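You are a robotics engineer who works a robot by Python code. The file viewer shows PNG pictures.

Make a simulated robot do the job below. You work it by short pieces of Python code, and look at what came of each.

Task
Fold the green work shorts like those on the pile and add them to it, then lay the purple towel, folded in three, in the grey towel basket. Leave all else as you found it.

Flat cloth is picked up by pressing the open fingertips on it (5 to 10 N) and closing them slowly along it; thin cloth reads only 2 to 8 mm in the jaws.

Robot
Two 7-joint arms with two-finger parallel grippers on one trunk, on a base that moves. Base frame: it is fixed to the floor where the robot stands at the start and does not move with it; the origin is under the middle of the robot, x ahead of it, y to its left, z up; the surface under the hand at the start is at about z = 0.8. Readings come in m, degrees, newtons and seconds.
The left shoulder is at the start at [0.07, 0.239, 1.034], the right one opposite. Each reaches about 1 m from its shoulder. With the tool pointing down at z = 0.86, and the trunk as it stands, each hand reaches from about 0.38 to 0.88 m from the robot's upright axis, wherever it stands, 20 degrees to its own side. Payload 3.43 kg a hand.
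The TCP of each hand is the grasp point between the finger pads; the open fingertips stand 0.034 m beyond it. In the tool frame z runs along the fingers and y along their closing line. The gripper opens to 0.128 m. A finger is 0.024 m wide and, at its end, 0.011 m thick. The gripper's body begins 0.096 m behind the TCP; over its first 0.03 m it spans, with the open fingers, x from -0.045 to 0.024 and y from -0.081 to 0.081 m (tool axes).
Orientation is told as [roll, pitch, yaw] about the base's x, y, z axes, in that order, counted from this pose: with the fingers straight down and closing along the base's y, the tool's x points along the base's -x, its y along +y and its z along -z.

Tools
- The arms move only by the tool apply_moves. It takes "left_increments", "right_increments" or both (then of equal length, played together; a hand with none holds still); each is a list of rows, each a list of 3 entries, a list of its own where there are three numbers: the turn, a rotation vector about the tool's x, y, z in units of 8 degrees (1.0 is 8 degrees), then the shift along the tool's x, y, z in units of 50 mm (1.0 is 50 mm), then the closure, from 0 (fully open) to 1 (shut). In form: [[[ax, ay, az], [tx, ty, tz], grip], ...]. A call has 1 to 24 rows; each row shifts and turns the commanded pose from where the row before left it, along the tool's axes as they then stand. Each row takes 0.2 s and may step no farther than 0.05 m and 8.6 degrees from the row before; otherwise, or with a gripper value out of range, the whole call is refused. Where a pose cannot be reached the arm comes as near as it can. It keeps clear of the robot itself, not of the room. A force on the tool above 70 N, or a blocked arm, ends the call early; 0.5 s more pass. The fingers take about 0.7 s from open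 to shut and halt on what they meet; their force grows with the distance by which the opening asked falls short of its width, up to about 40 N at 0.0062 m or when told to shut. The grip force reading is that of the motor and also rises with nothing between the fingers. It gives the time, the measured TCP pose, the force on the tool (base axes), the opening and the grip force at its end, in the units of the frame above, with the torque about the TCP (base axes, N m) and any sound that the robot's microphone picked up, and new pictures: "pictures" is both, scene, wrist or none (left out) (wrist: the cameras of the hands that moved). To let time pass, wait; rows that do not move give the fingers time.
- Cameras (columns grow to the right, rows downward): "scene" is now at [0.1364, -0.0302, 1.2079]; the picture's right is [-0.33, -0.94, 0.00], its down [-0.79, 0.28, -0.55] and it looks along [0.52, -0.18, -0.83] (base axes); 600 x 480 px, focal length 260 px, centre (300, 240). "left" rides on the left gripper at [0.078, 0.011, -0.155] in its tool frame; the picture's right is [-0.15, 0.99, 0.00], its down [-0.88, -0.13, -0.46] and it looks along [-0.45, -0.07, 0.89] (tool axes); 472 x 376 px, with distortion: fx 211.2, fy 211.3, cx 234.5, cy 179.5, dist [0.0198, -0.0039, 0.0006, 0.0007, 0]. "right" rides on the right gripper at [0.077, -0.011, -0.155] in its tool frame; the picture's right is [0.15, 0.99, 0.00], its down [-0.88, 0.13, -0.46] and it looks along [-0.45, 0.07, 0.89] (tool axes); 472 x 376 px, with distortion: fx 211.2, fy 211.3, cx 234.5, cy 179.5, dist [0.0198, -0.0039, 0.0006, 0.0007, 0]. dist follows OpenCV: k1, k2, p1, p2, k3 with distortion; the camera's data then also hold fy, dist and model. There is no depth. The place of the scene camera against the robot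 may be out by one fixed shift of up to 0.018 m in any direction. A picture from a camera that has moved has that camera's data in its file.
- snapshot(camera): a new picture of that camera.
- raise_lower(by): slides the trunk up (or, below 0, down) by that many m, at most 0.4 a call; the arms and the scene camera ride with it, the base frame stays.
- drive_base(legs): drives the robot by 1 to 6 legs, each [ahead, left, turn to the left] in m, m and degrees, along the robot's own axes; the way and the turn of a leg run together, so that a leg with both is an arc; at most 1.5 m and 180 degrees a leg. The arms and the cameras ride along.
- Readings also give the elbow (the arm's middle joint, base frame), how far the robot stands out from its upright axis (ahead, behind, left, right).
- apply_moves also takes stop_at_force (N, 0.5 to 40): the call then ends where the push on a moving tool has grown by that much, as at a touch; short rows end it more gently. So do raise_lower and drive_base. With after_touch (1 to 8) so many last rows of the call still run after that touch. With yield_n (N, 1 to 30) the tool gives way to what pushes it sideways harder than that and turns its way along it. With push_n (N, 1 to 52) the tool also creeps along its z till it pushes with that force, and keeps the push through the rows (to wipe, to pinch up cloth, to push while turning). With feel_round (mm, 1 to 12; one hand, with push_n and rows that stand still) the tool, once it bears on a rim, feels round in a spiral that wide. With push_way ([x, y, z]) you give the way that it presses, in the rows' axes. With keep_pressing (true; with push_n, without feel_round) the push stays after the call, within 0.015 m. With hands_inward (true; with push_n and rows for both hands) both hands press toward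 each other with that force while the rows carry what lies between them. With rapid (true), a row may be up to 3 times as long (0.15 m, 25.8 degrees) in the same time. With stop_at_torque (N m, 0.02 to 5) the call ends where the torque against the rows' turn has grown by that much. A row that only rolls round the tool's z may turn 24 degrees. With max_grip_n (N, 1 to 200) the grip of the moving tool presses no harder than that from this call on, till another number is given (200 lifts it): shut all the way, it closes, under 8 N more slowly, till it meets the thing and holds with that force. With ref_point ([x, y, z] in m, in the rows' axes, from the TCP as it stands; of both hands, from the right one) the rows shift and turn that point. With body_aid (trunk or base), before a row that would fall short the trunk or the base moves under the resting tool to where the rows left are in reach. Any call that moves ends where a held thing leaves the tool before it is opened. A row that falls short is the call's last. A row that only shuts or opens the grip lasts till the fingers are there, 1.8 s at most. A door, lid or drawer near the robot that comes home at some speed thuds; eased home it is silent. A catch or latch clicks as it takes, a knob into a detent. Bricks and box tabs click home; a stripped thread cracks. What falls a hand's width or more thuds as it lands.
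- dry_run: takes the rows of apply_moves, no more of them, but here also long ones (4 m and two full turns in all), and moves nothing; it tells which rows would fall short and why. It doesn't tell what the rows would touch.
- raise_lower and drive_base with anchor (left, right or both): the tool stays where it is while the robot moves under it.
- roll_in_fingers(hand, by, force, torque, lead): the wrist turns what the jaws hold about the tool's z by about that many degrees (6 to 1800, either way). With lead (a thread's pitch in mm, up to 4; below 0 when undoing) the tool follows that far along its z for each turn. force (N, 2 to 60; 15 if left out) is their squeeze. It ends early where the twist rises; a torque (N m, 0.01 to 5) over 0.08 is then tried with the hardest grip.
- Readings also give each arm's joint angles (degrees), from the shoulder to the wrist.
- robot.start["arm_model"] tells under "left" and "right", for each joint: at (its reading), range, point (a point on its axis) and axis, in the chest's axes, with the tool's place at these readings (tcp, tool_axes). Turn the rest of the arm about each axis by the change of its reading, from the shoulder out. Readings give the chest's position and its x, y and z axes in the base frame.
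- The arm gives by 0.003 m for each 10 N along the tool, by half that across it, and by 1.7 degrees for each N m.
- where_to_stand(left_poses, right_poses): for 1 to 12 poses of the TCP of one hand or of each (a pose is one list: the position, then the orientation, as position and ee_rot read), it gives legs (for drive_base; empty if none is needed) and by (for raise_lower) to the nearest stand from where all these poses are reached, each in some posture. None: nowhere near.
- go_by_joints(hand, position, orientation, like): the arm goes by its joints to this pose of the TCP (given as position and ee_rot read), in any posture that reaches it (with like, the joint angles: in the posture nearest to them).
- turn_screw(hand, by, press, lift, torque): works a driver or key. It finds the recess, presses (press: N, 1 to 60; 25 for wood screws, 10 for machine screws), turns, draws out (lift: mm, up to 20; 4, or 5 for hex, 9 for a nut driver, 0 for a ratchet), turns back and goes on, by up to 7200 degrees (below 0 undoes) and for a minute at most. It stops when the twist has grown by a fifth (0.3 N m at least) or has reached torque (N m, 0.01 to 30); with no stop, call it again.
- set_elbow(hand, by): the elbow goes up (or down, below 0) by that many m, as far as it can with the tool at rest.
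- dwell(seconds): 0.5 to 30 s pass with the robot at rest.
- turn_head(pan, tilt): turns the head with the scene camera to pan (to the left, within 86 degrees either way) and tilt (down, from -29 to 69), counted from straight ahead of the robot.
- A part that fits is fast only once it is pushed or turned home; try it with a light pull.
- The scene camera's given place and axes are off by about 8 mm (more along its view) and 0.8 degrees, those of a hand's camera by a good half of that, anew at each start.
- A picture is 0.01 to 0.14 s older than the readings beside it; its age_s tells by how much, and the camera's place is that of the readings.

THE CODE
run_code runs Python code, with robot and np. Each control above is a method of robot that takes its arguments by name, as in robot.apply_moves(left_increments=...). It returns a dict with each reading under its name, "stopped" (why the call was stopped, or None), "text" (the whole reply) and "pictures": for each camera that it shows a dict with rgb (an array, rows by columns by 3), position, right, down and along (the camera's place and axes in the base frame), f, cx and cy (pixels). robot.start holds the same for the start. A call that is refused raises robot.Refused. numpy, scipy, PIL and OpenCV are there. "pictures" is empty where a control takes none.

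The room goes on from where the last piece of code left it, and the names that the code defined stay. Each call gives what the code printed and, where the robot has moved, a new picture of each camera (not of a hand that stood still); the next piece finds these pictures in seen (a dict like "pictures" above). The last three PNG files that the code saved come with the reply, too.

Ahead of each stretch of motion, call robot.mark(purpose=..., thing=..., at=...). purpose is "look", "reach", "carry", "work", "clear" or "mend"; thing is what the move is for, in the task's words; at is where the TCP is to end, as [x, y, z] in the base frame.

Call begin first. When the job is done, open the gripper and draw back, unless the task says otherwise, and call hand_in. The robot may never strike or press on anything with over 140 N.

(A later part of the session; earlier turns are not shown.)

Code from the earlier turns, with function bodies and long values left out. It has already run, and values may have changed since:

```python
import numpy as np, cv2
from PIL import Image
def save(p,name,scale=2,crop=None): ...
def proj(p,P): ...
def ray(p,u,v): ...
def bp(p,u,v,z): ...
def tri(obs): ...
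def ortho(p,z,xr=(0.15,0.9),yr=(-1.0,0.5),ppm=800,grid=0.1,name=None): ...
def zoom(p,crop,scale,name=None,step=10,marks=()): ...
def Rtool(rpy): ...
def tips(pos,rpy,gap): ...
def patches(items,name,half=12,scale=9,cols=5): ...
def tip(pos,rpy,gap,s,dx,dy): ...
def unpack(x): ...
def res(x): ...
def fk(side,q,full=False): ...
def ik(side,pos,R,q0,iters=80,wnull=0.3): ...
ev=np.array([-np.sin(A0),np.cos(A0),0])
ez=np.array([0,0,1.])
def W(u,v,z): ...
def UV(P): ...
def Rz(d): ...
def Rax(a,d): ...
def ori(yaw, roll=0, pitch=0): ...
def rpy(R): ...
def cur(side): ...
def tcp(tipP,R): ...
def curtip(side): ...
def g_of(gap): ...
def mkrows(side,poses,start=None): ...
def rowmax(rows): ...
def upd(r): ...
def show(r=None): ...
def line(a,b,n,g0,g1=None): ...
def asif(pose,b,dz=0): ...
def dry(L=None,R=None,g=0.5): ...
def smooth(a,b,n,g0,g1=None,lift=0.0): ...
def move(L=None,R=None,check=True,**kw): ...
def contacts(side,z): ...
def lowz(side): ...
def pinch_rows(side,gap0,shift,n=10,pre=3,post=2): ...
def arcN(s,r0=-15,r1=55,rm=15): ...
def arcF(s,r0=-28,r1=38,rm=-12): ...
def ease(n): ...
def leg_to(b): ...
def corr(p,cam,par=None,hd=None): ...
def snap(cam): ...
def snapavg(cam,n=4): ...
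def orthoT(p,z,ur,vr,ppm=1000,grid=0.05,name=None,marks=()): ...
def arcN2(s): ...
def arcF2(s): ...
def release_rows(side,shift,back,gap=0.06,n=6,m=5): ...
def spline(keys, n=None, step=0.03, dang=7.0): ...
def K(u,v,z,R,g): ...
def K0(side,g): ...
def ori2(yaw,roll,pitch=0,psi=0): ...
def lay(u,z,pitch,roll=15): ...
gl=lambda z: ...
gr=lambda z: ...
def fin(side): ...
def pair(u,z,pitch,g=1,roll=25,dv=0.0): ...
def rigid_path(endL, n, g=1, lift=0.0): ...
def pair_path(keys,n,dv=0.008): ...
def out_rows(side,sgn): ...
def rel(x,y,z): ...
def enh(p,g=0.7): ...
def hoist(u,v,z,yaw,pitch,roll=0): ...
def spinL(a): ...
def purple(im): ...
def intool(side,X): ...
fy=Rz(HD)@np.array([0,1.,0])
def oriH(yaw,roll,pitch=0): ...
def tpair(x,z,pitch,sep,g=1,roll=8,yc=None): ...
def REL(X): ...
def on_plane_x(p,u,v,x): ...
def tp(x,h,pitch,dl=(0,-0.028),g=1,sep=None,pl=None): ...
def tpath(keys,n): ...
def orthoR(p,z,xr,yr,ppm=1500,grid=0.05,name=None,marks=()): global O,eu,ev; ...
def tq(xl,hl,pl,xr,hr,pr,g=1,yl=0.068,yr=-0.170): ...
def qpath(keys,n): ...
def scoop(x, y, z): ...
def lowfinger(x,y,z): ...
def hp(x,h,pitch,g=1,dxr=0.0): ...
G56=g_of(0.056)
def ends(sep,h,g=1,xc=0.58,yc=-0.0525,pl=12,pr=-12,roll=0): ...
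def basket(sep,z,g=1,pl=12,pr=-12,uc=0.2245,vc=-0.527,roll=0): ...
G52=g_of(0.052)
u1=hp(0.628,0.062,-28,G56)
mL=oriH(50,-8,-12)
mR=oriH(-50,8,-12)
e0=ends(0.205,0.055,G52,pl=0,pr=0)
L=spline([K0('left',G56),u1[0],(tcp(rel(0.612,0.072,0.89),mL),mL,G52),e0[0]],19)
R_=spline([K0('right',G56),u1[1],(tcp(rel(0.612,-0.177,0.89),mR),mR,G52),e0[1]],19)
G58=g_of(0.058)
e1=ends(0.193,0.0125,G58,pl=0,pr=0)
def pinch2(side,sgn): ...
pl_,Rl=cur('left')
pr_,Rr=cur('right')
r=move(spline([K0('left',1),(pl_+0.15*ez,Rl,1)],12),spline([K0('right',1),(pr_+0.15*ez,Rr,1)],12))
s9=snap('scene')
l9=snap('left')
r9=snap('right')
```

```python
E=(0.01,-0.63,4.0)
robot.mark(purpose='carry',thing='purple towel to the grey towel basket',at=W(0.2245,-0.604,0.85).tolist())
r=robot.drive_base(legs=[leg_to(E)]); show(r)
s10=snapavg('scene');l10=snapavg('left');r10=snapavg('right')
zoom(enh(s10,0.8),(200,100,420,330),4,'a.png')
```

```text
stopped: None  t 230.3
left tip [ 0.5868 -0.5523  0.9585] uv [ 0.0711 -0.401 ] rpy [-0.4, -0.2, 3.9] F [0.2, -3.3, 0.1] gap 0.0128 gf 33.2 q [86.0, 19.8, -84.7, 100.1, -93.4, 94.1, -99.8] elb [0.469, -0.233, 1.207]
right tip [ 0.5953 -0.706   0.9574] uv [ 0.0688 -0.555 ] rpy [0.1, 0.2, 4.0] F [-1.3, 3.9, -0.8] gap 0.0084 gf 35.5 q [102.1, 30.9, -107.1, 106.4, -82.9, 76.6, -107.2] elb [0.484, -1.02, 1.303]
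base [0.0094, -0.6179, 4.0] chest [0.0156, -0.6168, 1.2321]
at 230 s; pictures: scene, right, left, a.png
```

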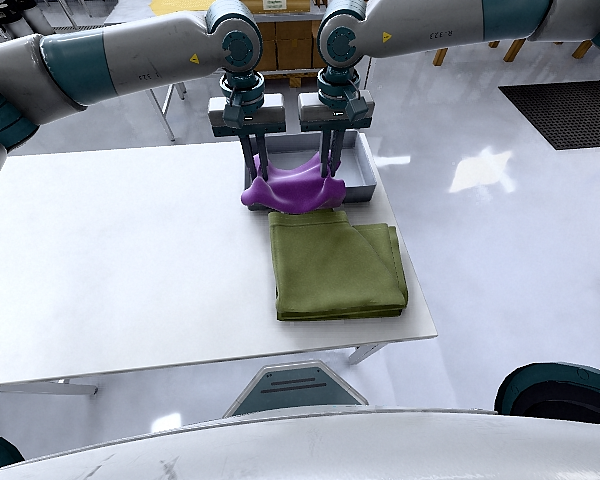

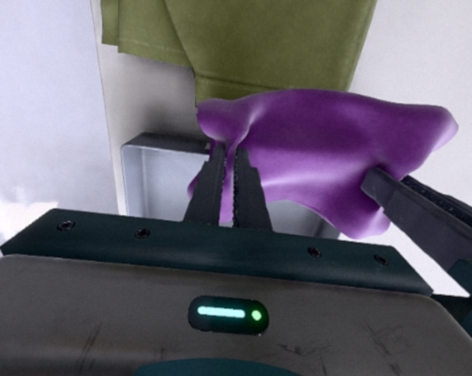

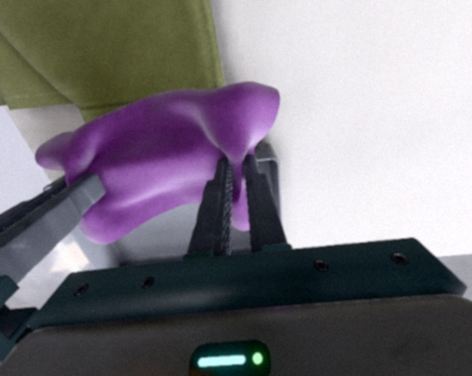

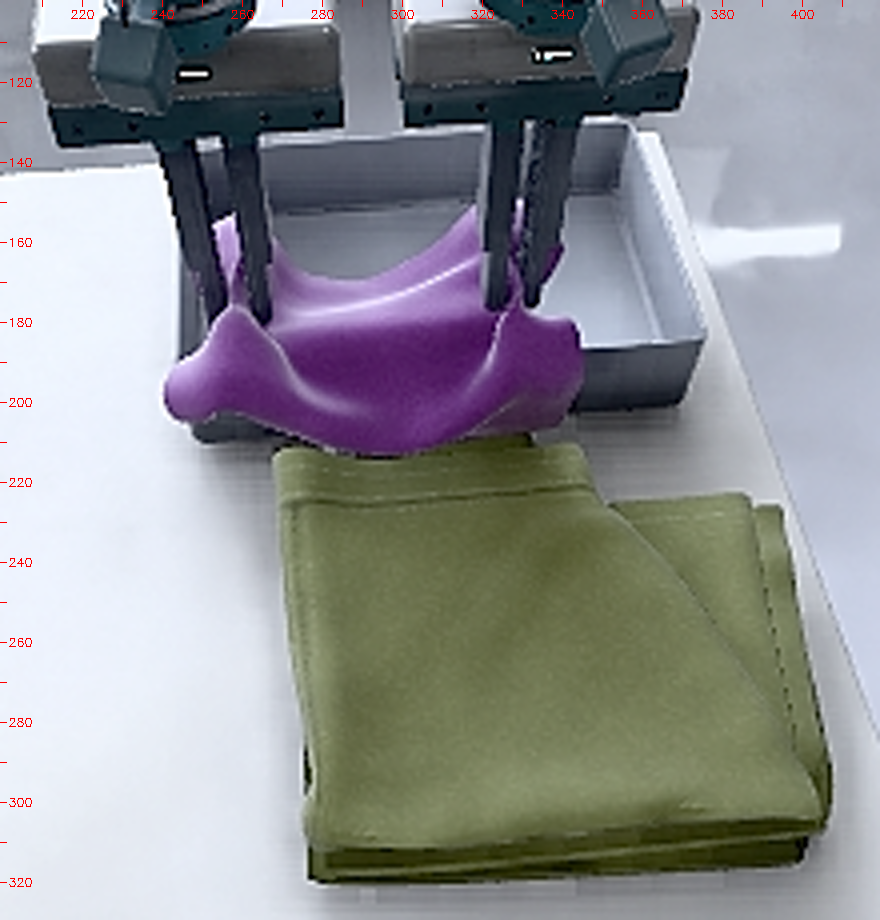

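```python
print(UV(bp(s10,376,184,0.866)),UV(bp(s10,357.5,129.5,0.866)),UV(bp(r10,121,145,0.866)),UV(bp(l10,276,157,0.866)))
b0=basket(0.151,0.95,pl=0,pr=0); b1=basket(0.151,0.885,pl=0,pr=0)
bm=basket(0.151,0.962,pl=0,pr=0,uc=0.17,vc=-0.512)
L=spline([K0('left',1),bm[0],basket(0.151,0.94,pl=0,pr=0,uc=0.222)[0],b1[0]],16)
R_=spline([K0('right',1),bm[1],basket(0.151,0.94,pl=0,pr=0,uc=0.222)[1],b1[1]],16)
robot.mark(purpose='carry',thing='purple towel into the grey towel basket',at=basket(0.151,0.817,pl=0,pr=0)[1][0].tolist())
r=move(L,R_); show(r)
s10=snap('scene');l10=snap('left');r10=snap('right')
zoom(enh(s10,0.8),(230,110,390,225),7,'a.png')
```

```text
[ 0.1068 -0.7046  0.866 ] [ 0.3415 -0.7053  0.866 ] [ 0.1065 -0.7039  0.866 ] [ 0.1042 -0.3526  0.866 ]
stopped: None  t 235.0
   left joints allow a turn about the tool's z of : [40.0, -300.0]
   right joints allow a turn about the tool's z of : [320.0, -30.0]
left tip [ 0.7439 -0.5927  0.8845] uv [ 0.2249 -0.4522] rpy [-0.1, -0.1, 4.3] F [0.2, -0.7, 0.3] gap 0.0128 gf 32.5 q [82.7, 2.3, -87.9, 54.5, -97.3, 86.9, -127.3] elb [0.49, -0.362, 1.179]
right tip [ 0.753  -0.7431  0.8856] uv [ 0.2236 -0.6029] rpy [0.2, 0.3, 4.3] F [-0.4, 0.9, -1.4] gap 0.0084 gf 35.9 q [92.2, 23.7, -106.8, 70.1, -82.5, 75.6, -135.3] elb [0.509, -0.969, 1.239]
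base [0.0094, -0.618, 4.0] chest [0.0163, -0.6186, 1.2323]
at 235 s; pictures: scene, right, left, a.png
```

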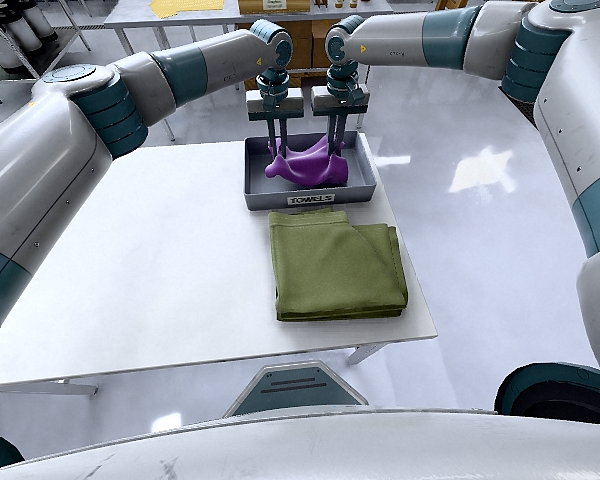

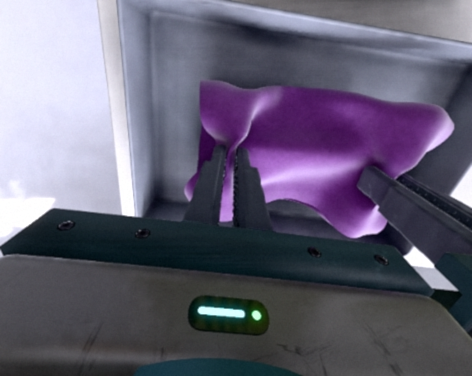

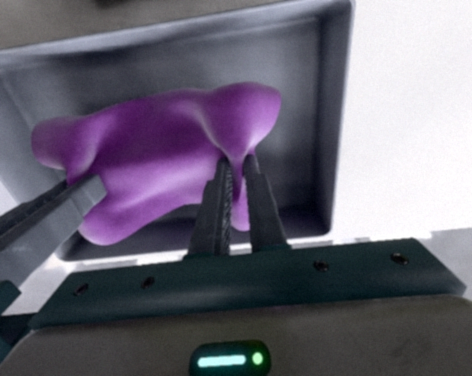

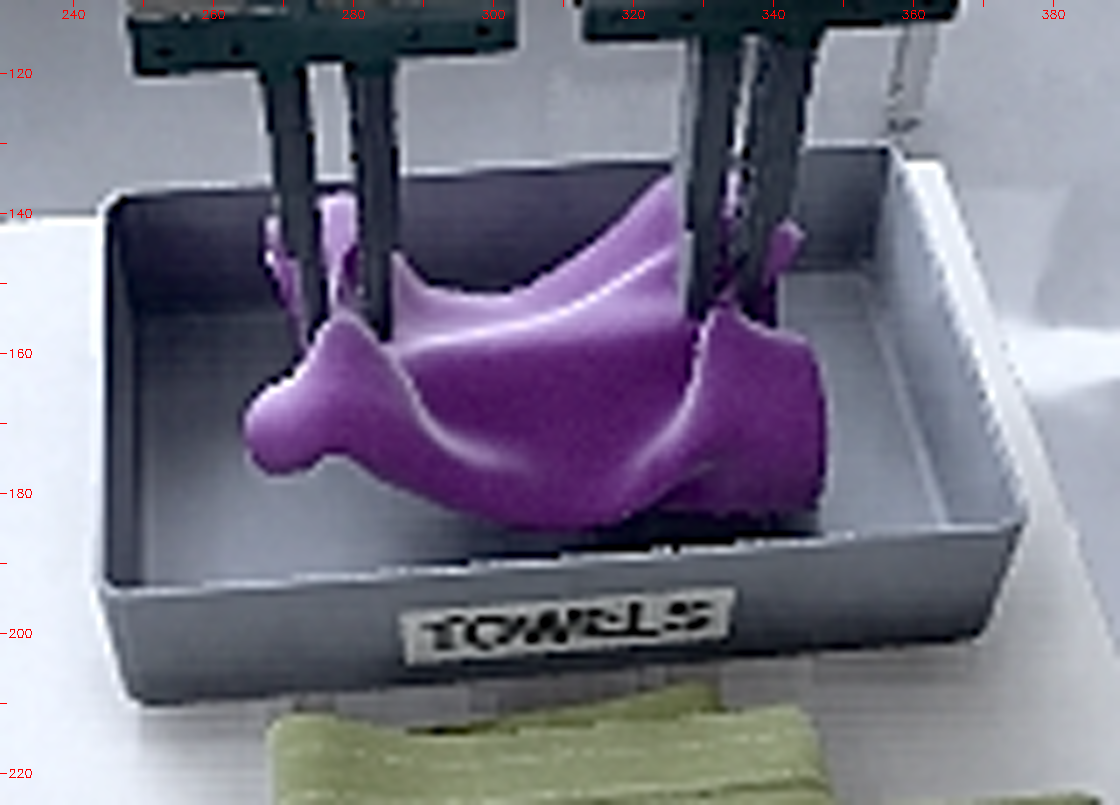

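```python
def edge_tri(pa,pxa,pb,line_b):
    best=None
    for t in np.linspace(0,1,60):
        q=np.array(line_b[0])*(1-t)+np.array(line_b[1])*t
        X_,e=tri([(pa,*pxa),(pb,*q)]); s=np.abs(e).sum()
        if best is None or s<best[0]: best=(s,X_,q)
    return UV(best[1]),best[0],best[2]
print('near mid',edge_tri(r10,(310,87),l10,[(90,112),(190,90)]))
print('far mid',edge_tri(r10,(290,200),l10,[(140,218),(205,203)]))
print('near right',tri([(r10,200,81),(s10,347,181)]))
Image.fromarray(np.hstack([zoom(enh(r10,0.7),(170,60,472,260),2),zoom(enh(l10,0.7),(0,60,302,260),2)])).save('a.png')
```

```text
near mid (array([ 0.1552, -0.5067,  0.7723]), np.float64(4.5), array([188.3051,  90.3729]))
far mid (array([ 0.2985, -0.5071,  0.8243]), np.float64(0.7), array([205., 203.]))
near right (array([ 0.6966, -0.7876,  0.8255]), [array([0.9, 0.4]), array([0.3, 0. ])])
at 235 s; pictures: a.png
```

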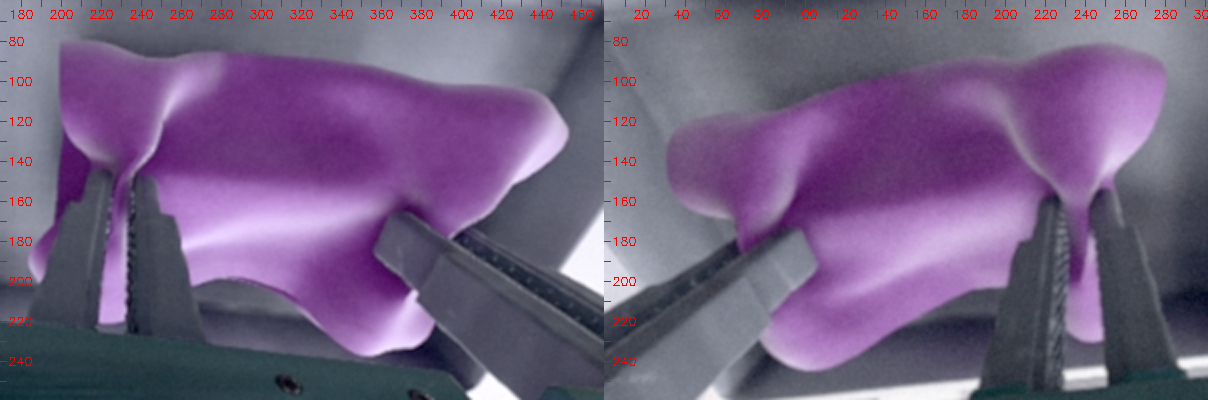

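```python
b2=basket(0.152,0.85,pl=0,pr=0,uc=0.226);b3=basket(0.154,0.819,pl=0,pr=0,uc=0.229)
r=move(spline([K0('left',1),b2[0],b3[0]],10),spline([K0('right',1),b2[1],b3[1]],10),stop_at_force=8); show(r)
s10=snap('scene');l10=snap('left');r10=snap('right')
zoom(enh(s10,0.8),(230,110,390,225),7,'a.png')
```

```text
stopped: stopped in row 10 (right hand): the force on the tool changed by as much as was asked; the commanded pose now lies on the row's line, as far along as the tool got  t 238.4
   left joints allow a turn about the tool's z of : [40.0, -310.0]
   right joints allow a turn about the tool's z of : [310.0, -30.0]
   stopped in row 10 (right hand) : the force on the tool changed by as much as was asked; the commanded pose now lies on the row's line, as far along as the tool got
left tip [ 0.747  -0.5909  0.8256] uv [ 0.2281 -0.4506] rpy [-0.3, -0.1, 4.3] F [0.2, -2.0, 1.9] gap 0.0128 gf 32.2 q [78.5, 0.8, -89.6, 49.7, -99.1, 82.2, -130.1] elb [0.485, -0.373, 1.147]
right tip [ 0.7593 -0.7423  0.8267] uv [ 0.2299 -0.6025] rpy [0.3, -0.5, 3.9] F [-1.6, 1.6, 2.9] gap 0.0084 gf 35.4 q [87.1, 22.1, -107.4, 66.2, -85.3, 71.3, -136.3] elb [0.511, -0.958, 1.202]
base [0.0094, -0.618, 4.0] chest [0.0158, -0.6185, 1.2322]
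at 238 s; pictures: scene, right, left, a.png
```

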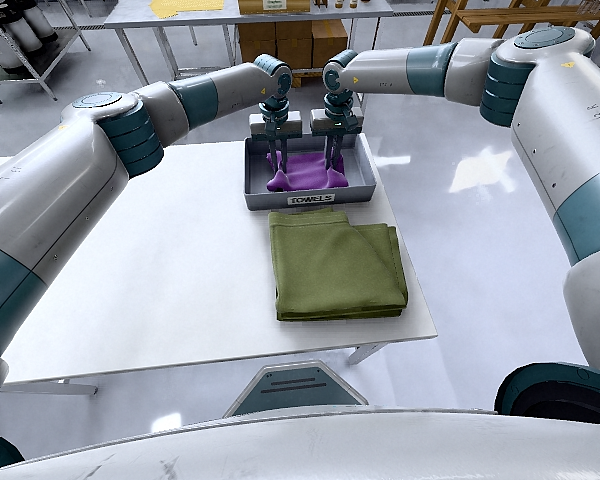

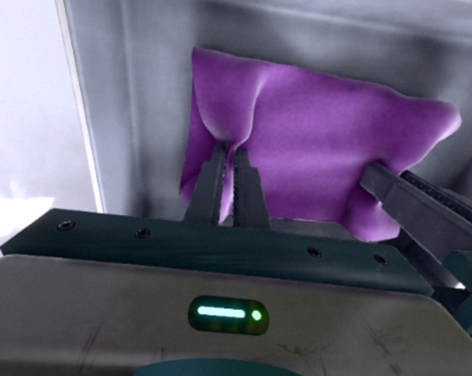

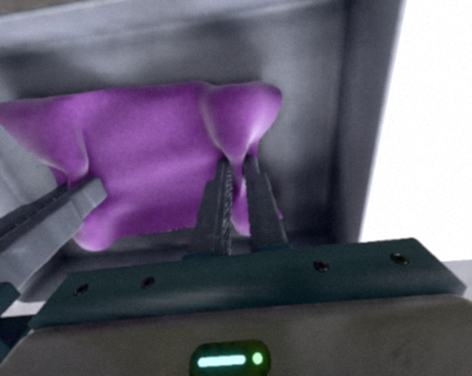

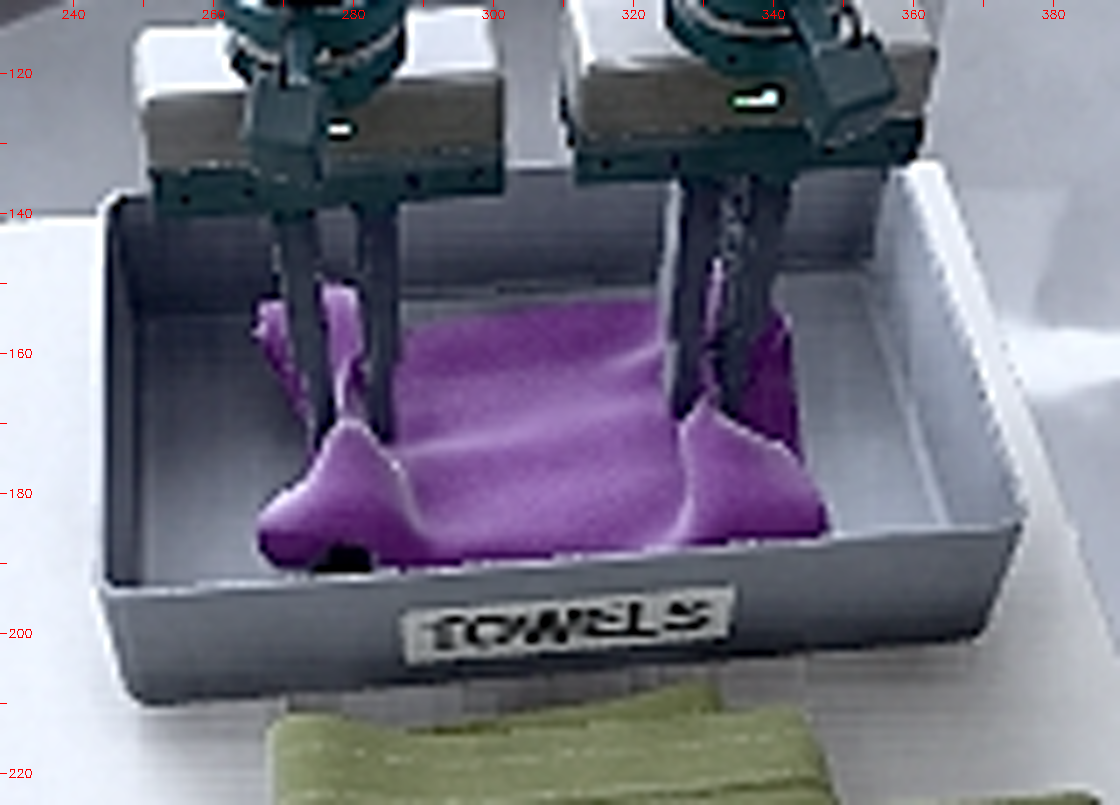

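```python
pl_,Rl=cur('left');pr_,Rr=cur('right')
L=[];R_=[]
for e in ease(7):
    L.append((pl_+ev*0.024*e,Rl,g_of(0.013+0.05*e)))
    R_.append((pr_+ev*0.014*e-ez*0.005*e*e,Rr,1))
L+=[L[-1]];R_+=[R_[-1]]
robot.mark(purpose='clear',thing='purple towel in the basket',at=L[-1][0].tolist())
r=move(L,R_); show(r)
s10=snap('scene');l10=snap('left');r10=snap('right')
zoom(enh(s10,0.8),(230,110,390,225),7,'a.png')
Image.fromarray(np.hstack([zoom(enh(r10,0.6),(150,30,330,240),3),zoom(enh(l10,0.6),(150,40,330,250),3)])).save('b.png')
```

```text
stopped: None  t 240.2
   left joints allow a turn about the tool's z of : [40.0, -310.0]
   right joints allow a turn about the tool's z of : [310.0, -30.0]
left tip [ 0.7451 -0.5665  0.8257] uv [ 0.2279 -0.4262] rpy [0.1, -0.1, 3.6] F [-0.1, -0.3, 0.7] gap 0.0632 gf 0.4 q [78.6, 3.9, -89.9, 53.0, -99.1, 82.5, -130.4] elb [0.484, -0.35, 1.148]
right tip [ 0.7573 -0.7306  0.8215] uv [ 0.2287 -0.5907] rpy [-0.1, -0.5, 3.8] F [-0.2, -1.1, 3.5] gap 0.0084 gf 35.0 q [86.7, 20.8, -107.6, 65.8, -85.8, 71.2, -135.1] elb [0.513, -0.948, 1.199]
base [0.0094, -0.618, 4.0] chest [0.0158, -0.6185, 1.2324]
at 240 s; pictures: scene, right, left, a.png, b.png
```

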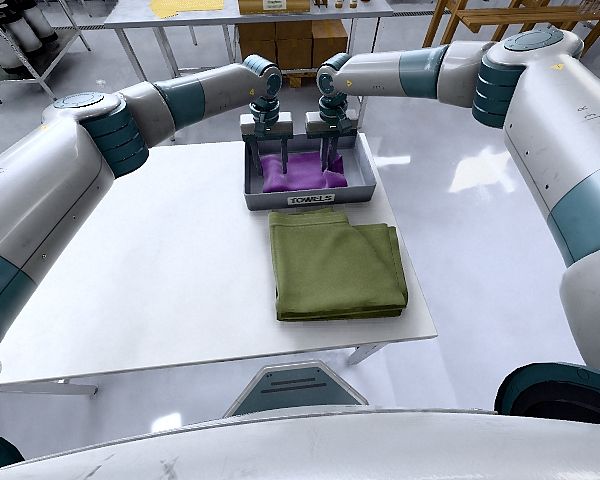

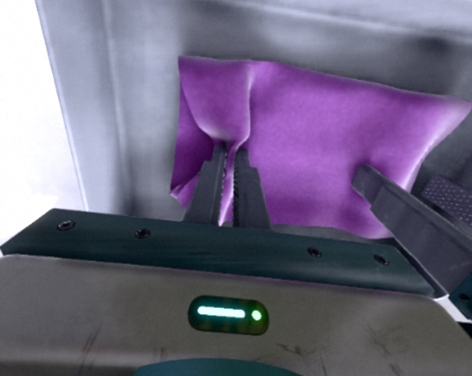

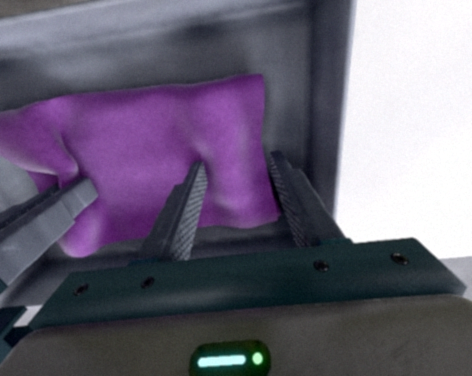

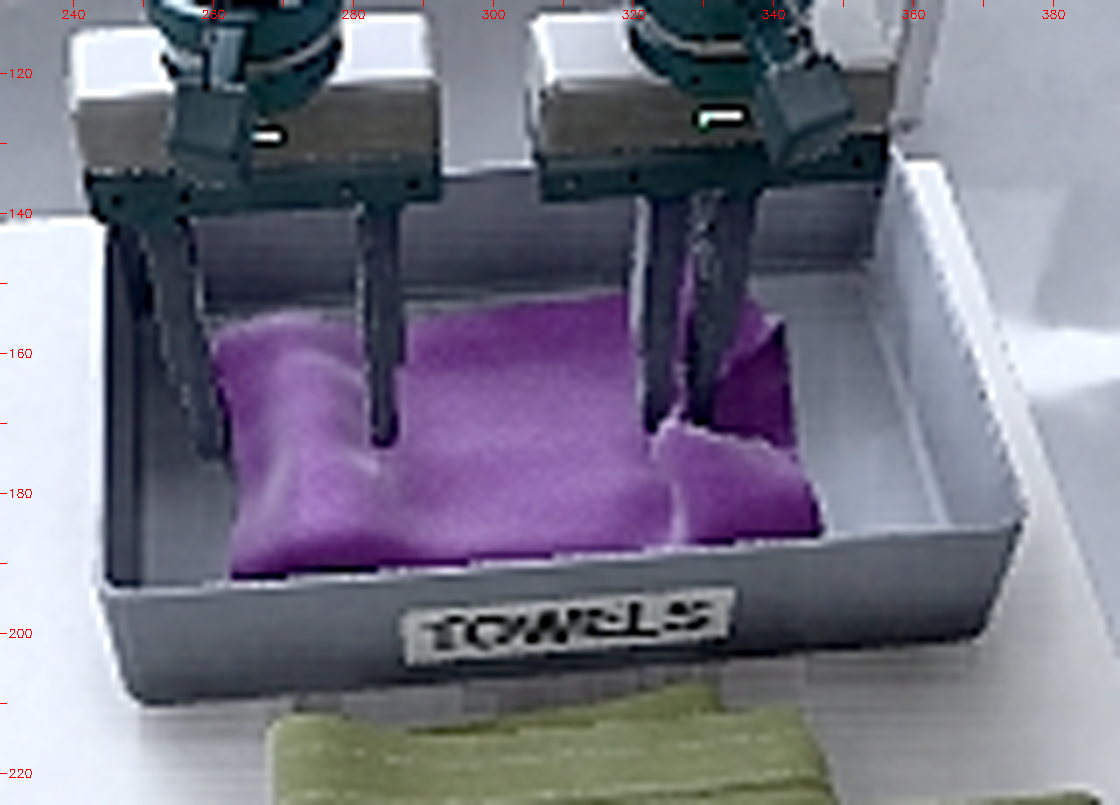

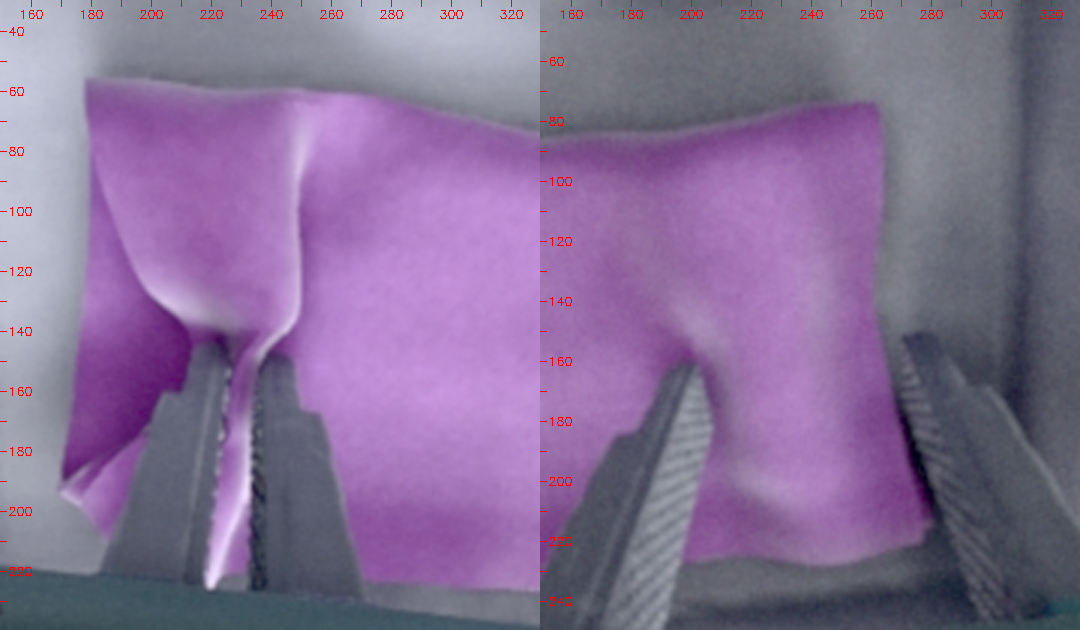

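```python
pr_,Rr=cur('right')
R_=[(pr_,Rr,1)]+[(pr_-ev*0.027*e,Rr,g_of(0.010+0.054*e)) for e in np.arange(1,9)/8]
R_+=[R_[-1]]
robot.mark(purpose='clear',thing='purple towel in the basket',at=R_[-1][0].tolist())
r=move(None,R_,push_n=3); show(r)
s10=snap('scene');l10=snap('left');r10=snap('right')
zoom(enh(s10,0.8),(230,110,390,225),7,'a.png')
Image.fromarray(np.hstack([zoom(enh(r10,0.6),(150,30,330,240),3),zoom(enh(l10,0.6),(150,40,330,250),3)])).save('b.png')
```

```text
stopped: None  t 242.6
   right joints allow a turn about the tool's z of : [310.0, -30.0]
left tip [ 0.7452 -0.566   0.8255] uv [ 0.2281 -0.4256] rpy [0.2, 0.0, 3.7] F [-0.2, -0.3, 0.6] gap 0.0629 gf 0.1 q [78.6, 4.0, -89.9, 53.1, -99.1, 82.5, -130.4] elb [0.484, -0.35, 1.148]
right tip [ 0.7591 -0.757   0.8208] uv [ 0.2287 -0.6172] rpy [0.1, -0.2, 3.9] F [-0.3, -0.7, -1.3] gap 0.0638 gf 0.1 q [86.6, 23.4, -107.3, 66.3, -85.6, 71.2, -137.3] elb [0.508, -0.967, 1.199]
base [0.0094, -0.618, 4.0] chest [0.0162, -0.6186, 1.2324]
at 243 s; pictures: scene, right, a.png, b.png
```

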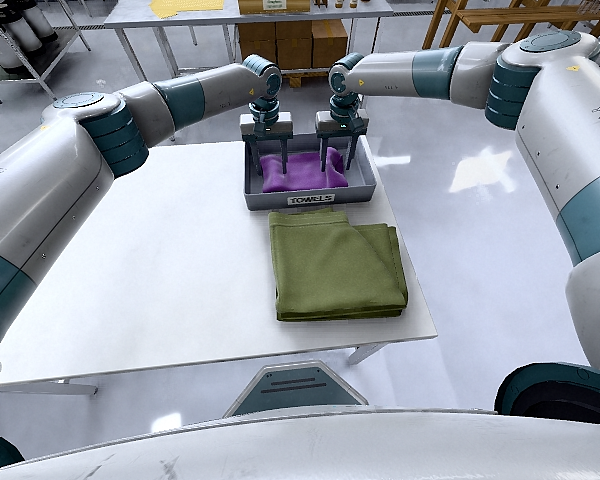

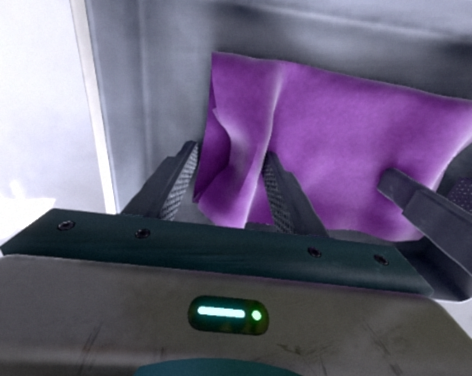

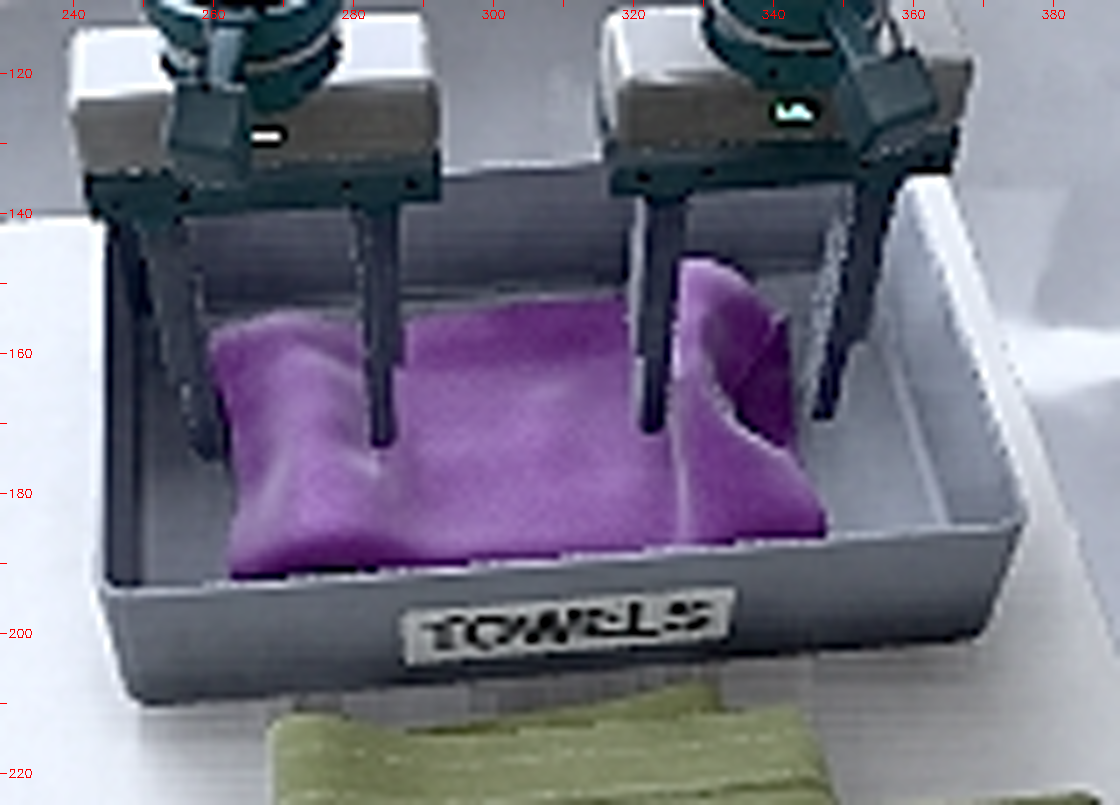

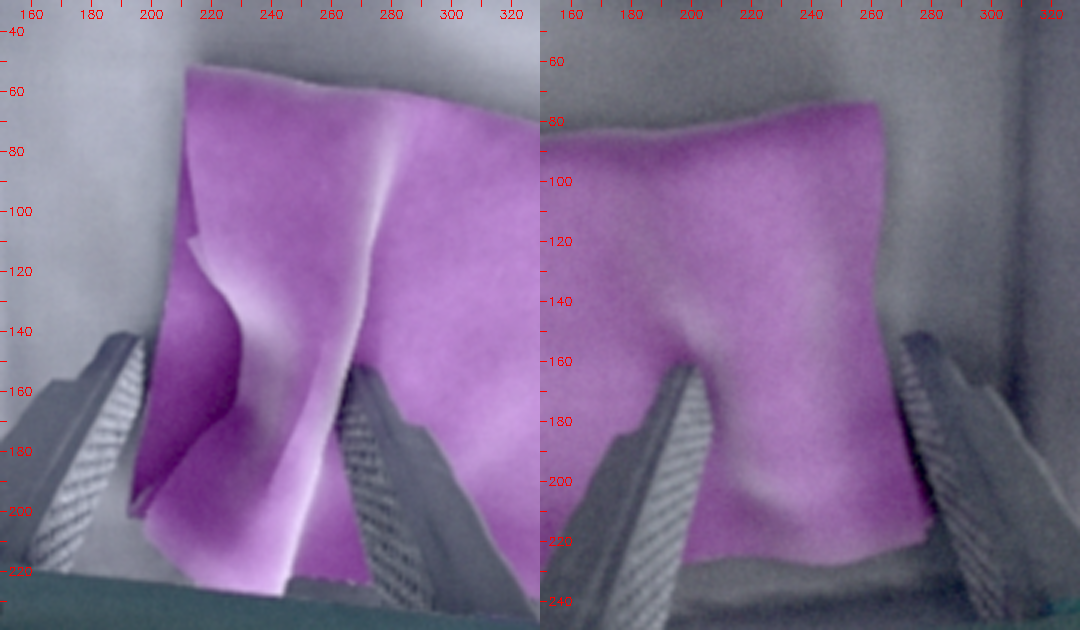

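```python
s10=snapavg('scene',6);l10=snapavg('left',6);r10=snapavg('right',6)
for n,o in [('NL',[(l10,262,74),(s10,262.5,191.5)]),('FL',[(l10,280,212),(s10,260,158.5)]),('NR',[(r10,212,51.5),(s10,347.5,184.5)]),('FR',[(r10,194,202),(s10,342,155)])]:
    X_,e=tri(o);print(n,UV(X_),e)
Image.fromarray(np.hstack([orthoT(enh(p,0.6),0.815,(0.10,0.36),(-0.71,-0.34),1600,grid=0.02) for p in(l10,r10)])).save('a.png')
zoom(enh(r10,0.6),(330,60,472,270),5,'b.png')
zoom(enh(l10,0.6),(0,70,150,270),5,'c.png')
```

```text
NL [ 0.1529 -0.3941  0.8212] [array([ 0.5, -0.1]), array([0.1, 0. ])]
FL [ 0.2866 -0.3892  0.826 ] [array([-0.8, -0.1]), array([-0.3, -0. ])]
NR [ 0.1447 -0.6403  0.8317] [array([1.6, 0.8]), array([0.4, 0. ])]
FR [ 0.2862 -0.6503  0.8174] [array([-0.9, -0.6]), array([-0.3, -0.1])]
at 243 s; pictures: a.png, b.png, c.png
```

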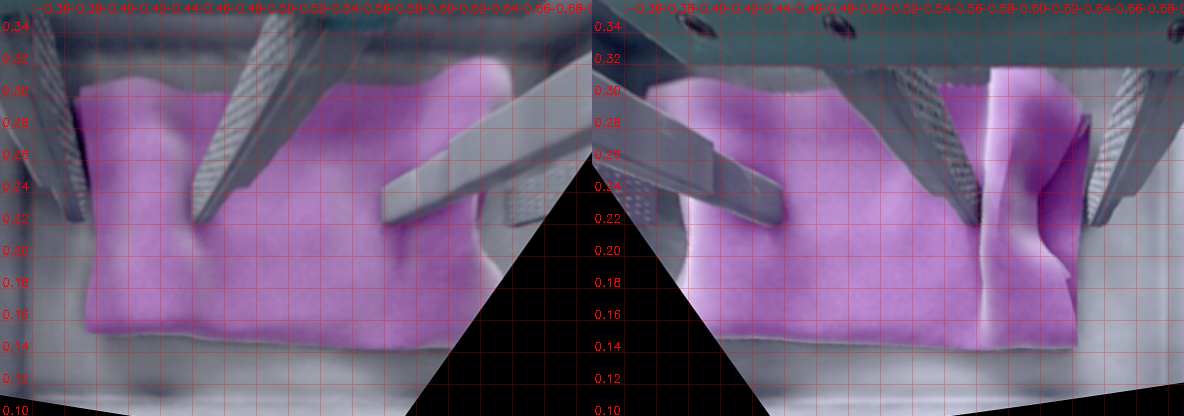

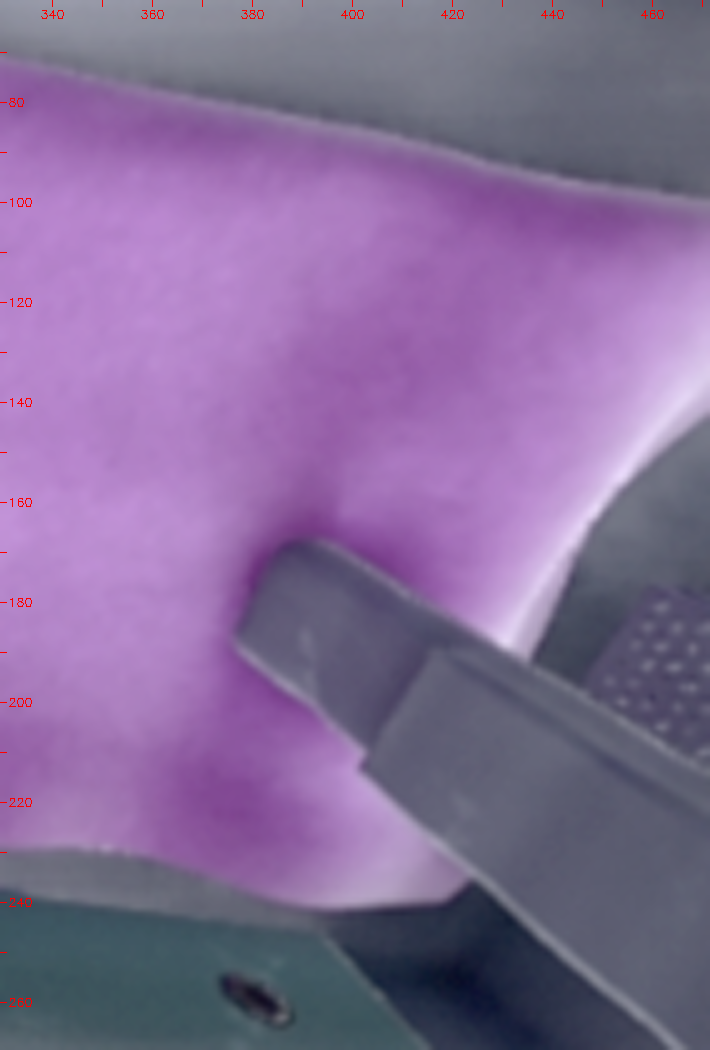

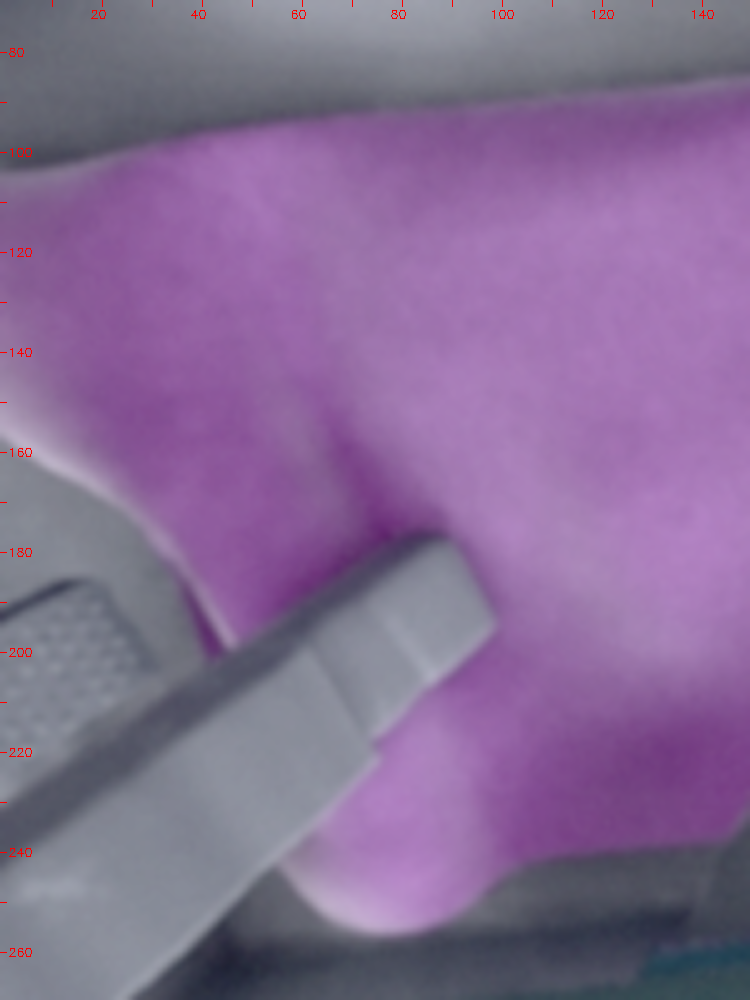

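```python
def epi(pa,px,pb,zs): return [proj(pb,bp(pa,px[0],px[1],z)) for z in zs]
zs=[0.81,0.82,0.83,0.84,0.85]
mk=[]
for px in[(213,109),(229,135),(229,163),(205,190),(262,150)]:
    mk+=epi(r10,px,s10,zs); print(px,[np.round(UV(bp(r10,px[0],px[1],z)),3).tolist() for z in(0.81,0.83,0.85)])
zoom(enh(s10,0.55),(312,135,362,195),16,'a.png',marks=mk,step=5)
zoom(enh(r10,0.55),(180,40,300,240),5,'b.png',marks=[(213,109),(229,135),(229,163),(205,190),(262,150)])
```

```text
(213, 109) [[0.188, -0.638, 0.81], [0.184, -0.637, 0.83], [0.181, -0.636, 0.85]]
(229, 135) [[0.21, -0.621, 0.81], [0.204, -0.621, 0.83], [0.199, -0.622, 0.85]]
(229, 163) [[0.239, -0.617, 0.81], [0.23, -0.618, 0.83], [0.222, -0.619, 0.85]]
(205, 190) [[0.274, -0.639, 0.81], [0.262, -0.638, 0.83], [0.25, -0.636, 0.85]]
(262, 150) [[0.22, -0.586, 0.81], [0.214, -0.59, 0.83], [0.207, -0.594, 0.85]]
at 243 s; pictures: a.png, b.png
```

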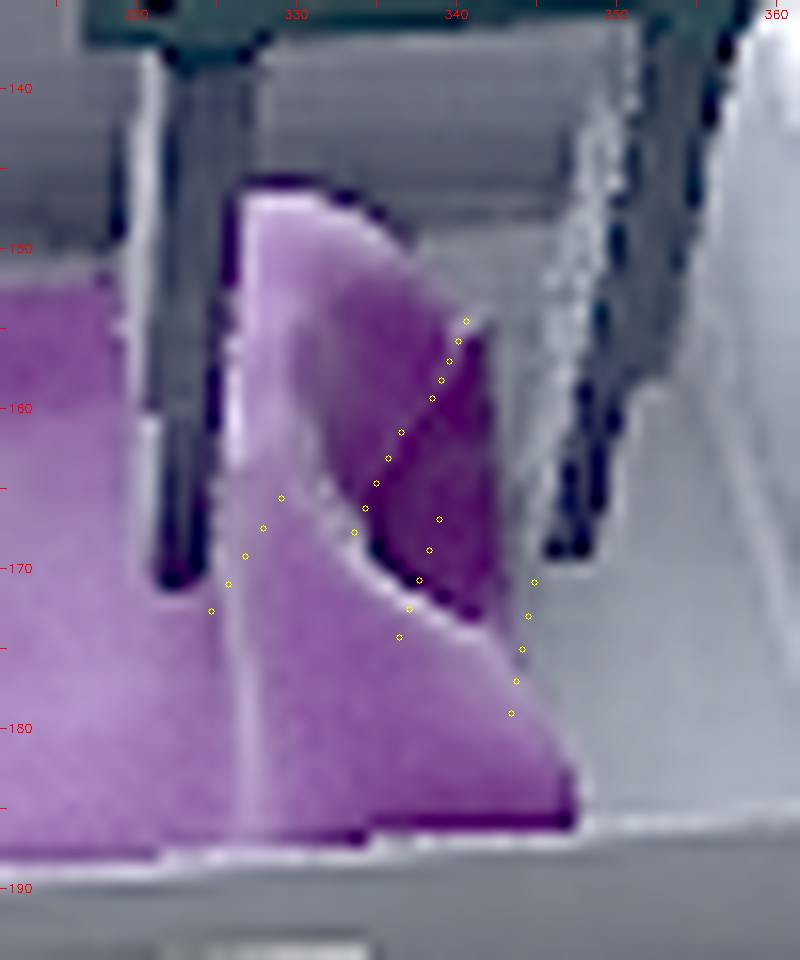

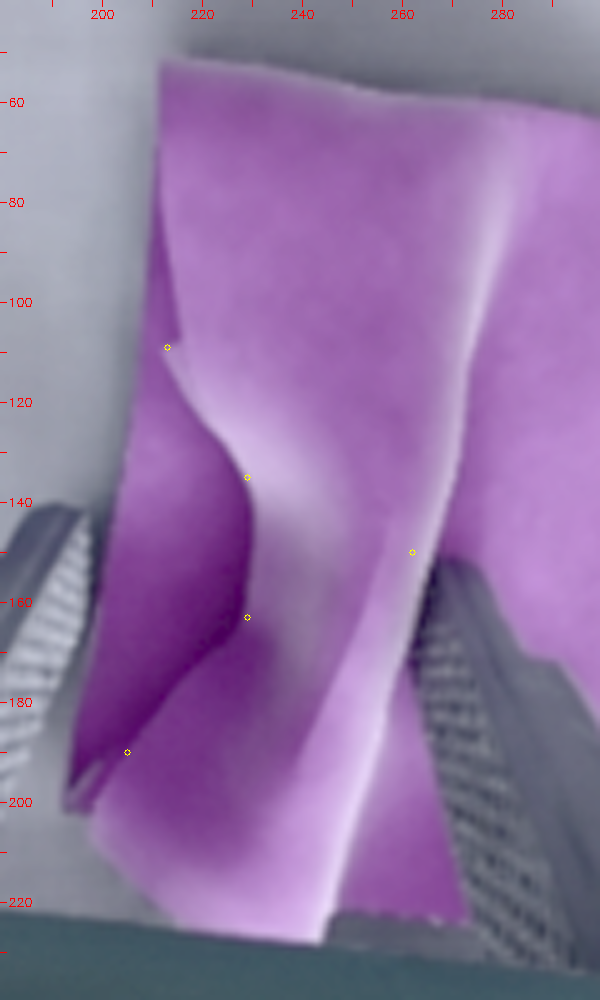

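```python
RB=ori2(0,0,0)
def KB(u,v,z,g): return (tcp(W(u,v,z),RB),RB,g)
L=spline([K0('left',g_of(0.063)),KB(0.228,-0.425,0.853,g_of(0.06)),KB(0.226,-0.424,0.856,1),KB(0.225,-0.426,0.822,1)],14)
R_=spline([K0('right',g_of(0.064)),KB(0.228,-0.619,0.862,g_of(0.06)),KB(0.226,-0.634,0.862,1),KB(0.224,-0.634,0.838,1)],14)
# give the fingers time to shut at the top
def retime(path,g0,k0,k1):
    return [(p,R,float(np.interp(i,[k0,k1],[g0,1]))) for i,(p,R,g) in enumerate(path)]
L=retime(L,g_of(0.063),5,8);R_=retime(R_,g_of(0.064),5,8)
robot.mark(purpose='mend',thing='purple towel, raised ends',at=R_[-1][0].tolist())
r=move(L,R_); show(r)
p,Rl=cur('left')
r=move([(p,Rl,1)]*5,None,push_n=5,keep_pressing=True); show(r)
s10=snap('scene');l10=snap('left');r10=snap('right')
zoom(enh(s10,0.8),(230,110,390,225),7,'a.png')
Image.fromarray(np.hstack([zoom(enh(r10,0.6),(170,30,350,240),3),zoom(enh(l10,0.6),(150,40,330,250),3)])).save('b.png')
```

```text
stopped: None  t 245.9
   left joints allow a turn about the tool's z of : [40.0, -310.0]
   right joints allow a turn about the tool's z of : [310.0, -30.0]
left tip [ 0.7429 -0.5678  0.8239] uv [ 0.2257 -0.4273] rpy [-0.3, 0.0, 4.0] F [1.2, -0.9, 5.4] gap 0.0 gf 30.9 q [78.4, 4.3, -89.9, 53.8, -98.9, 82.2, -129.7] elb [0.484, -0.347, 1.146]
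right tip [ 0.7555 -0.7741  0.8371] uv [ 0.224 -0.634] rpy [-0.2, -0.2, 3.9] F [-0.2, 0.1, -0.8] gap 0.0 gf 31.4 q [87.8, 25.7, -106.8, 68.8, -85.8, 72.6, -137.3] elb [0.504, -0.984, 1.208]
base [0.0094, -0.618, 4.0] chest [0.0158, -0.6188, 1.2324]
stopped: None  t 247.1
   left_mean force : [0.18, -0.21, 2.01]
   left_still pressing with : 5
   right_mean force : [0.09, -0.28, -0.59]
   left joints allow a turn about the tool's z of : [40.0, -310.0]
left tip [ 0.7423 -0.5667  0.8203] uv [ 0.2252 -0.4262] rpy [-0.2, 0.1, 4.0] F [0.3, -0.6, 2.3] gap 0.0 gf 31.0 q [78.2, 4.3, -90.0, 53.7, -99.1, 82.0, -129.7] elb [0.483, -0.347, 1.145]
right tip [ 0.7557 -0.7738  0.8373] uv [ 0.2242 -0.6337] rpy [-0.2, -0.2, 3.9] F [0.3, -0.4, -0.5] gap 0.0 gf 31.0 q [87.9, 25.7, -106.8, 68.9, -85.8, 72.6, -137.2] elb [0.504, -0.984, 1.209]
base [0.0094, -0.618, 4.0] chest [0.0161, -0.6187, 1.2324]
at 247 s; pictures: scene, right, left, a.png, b.png
```

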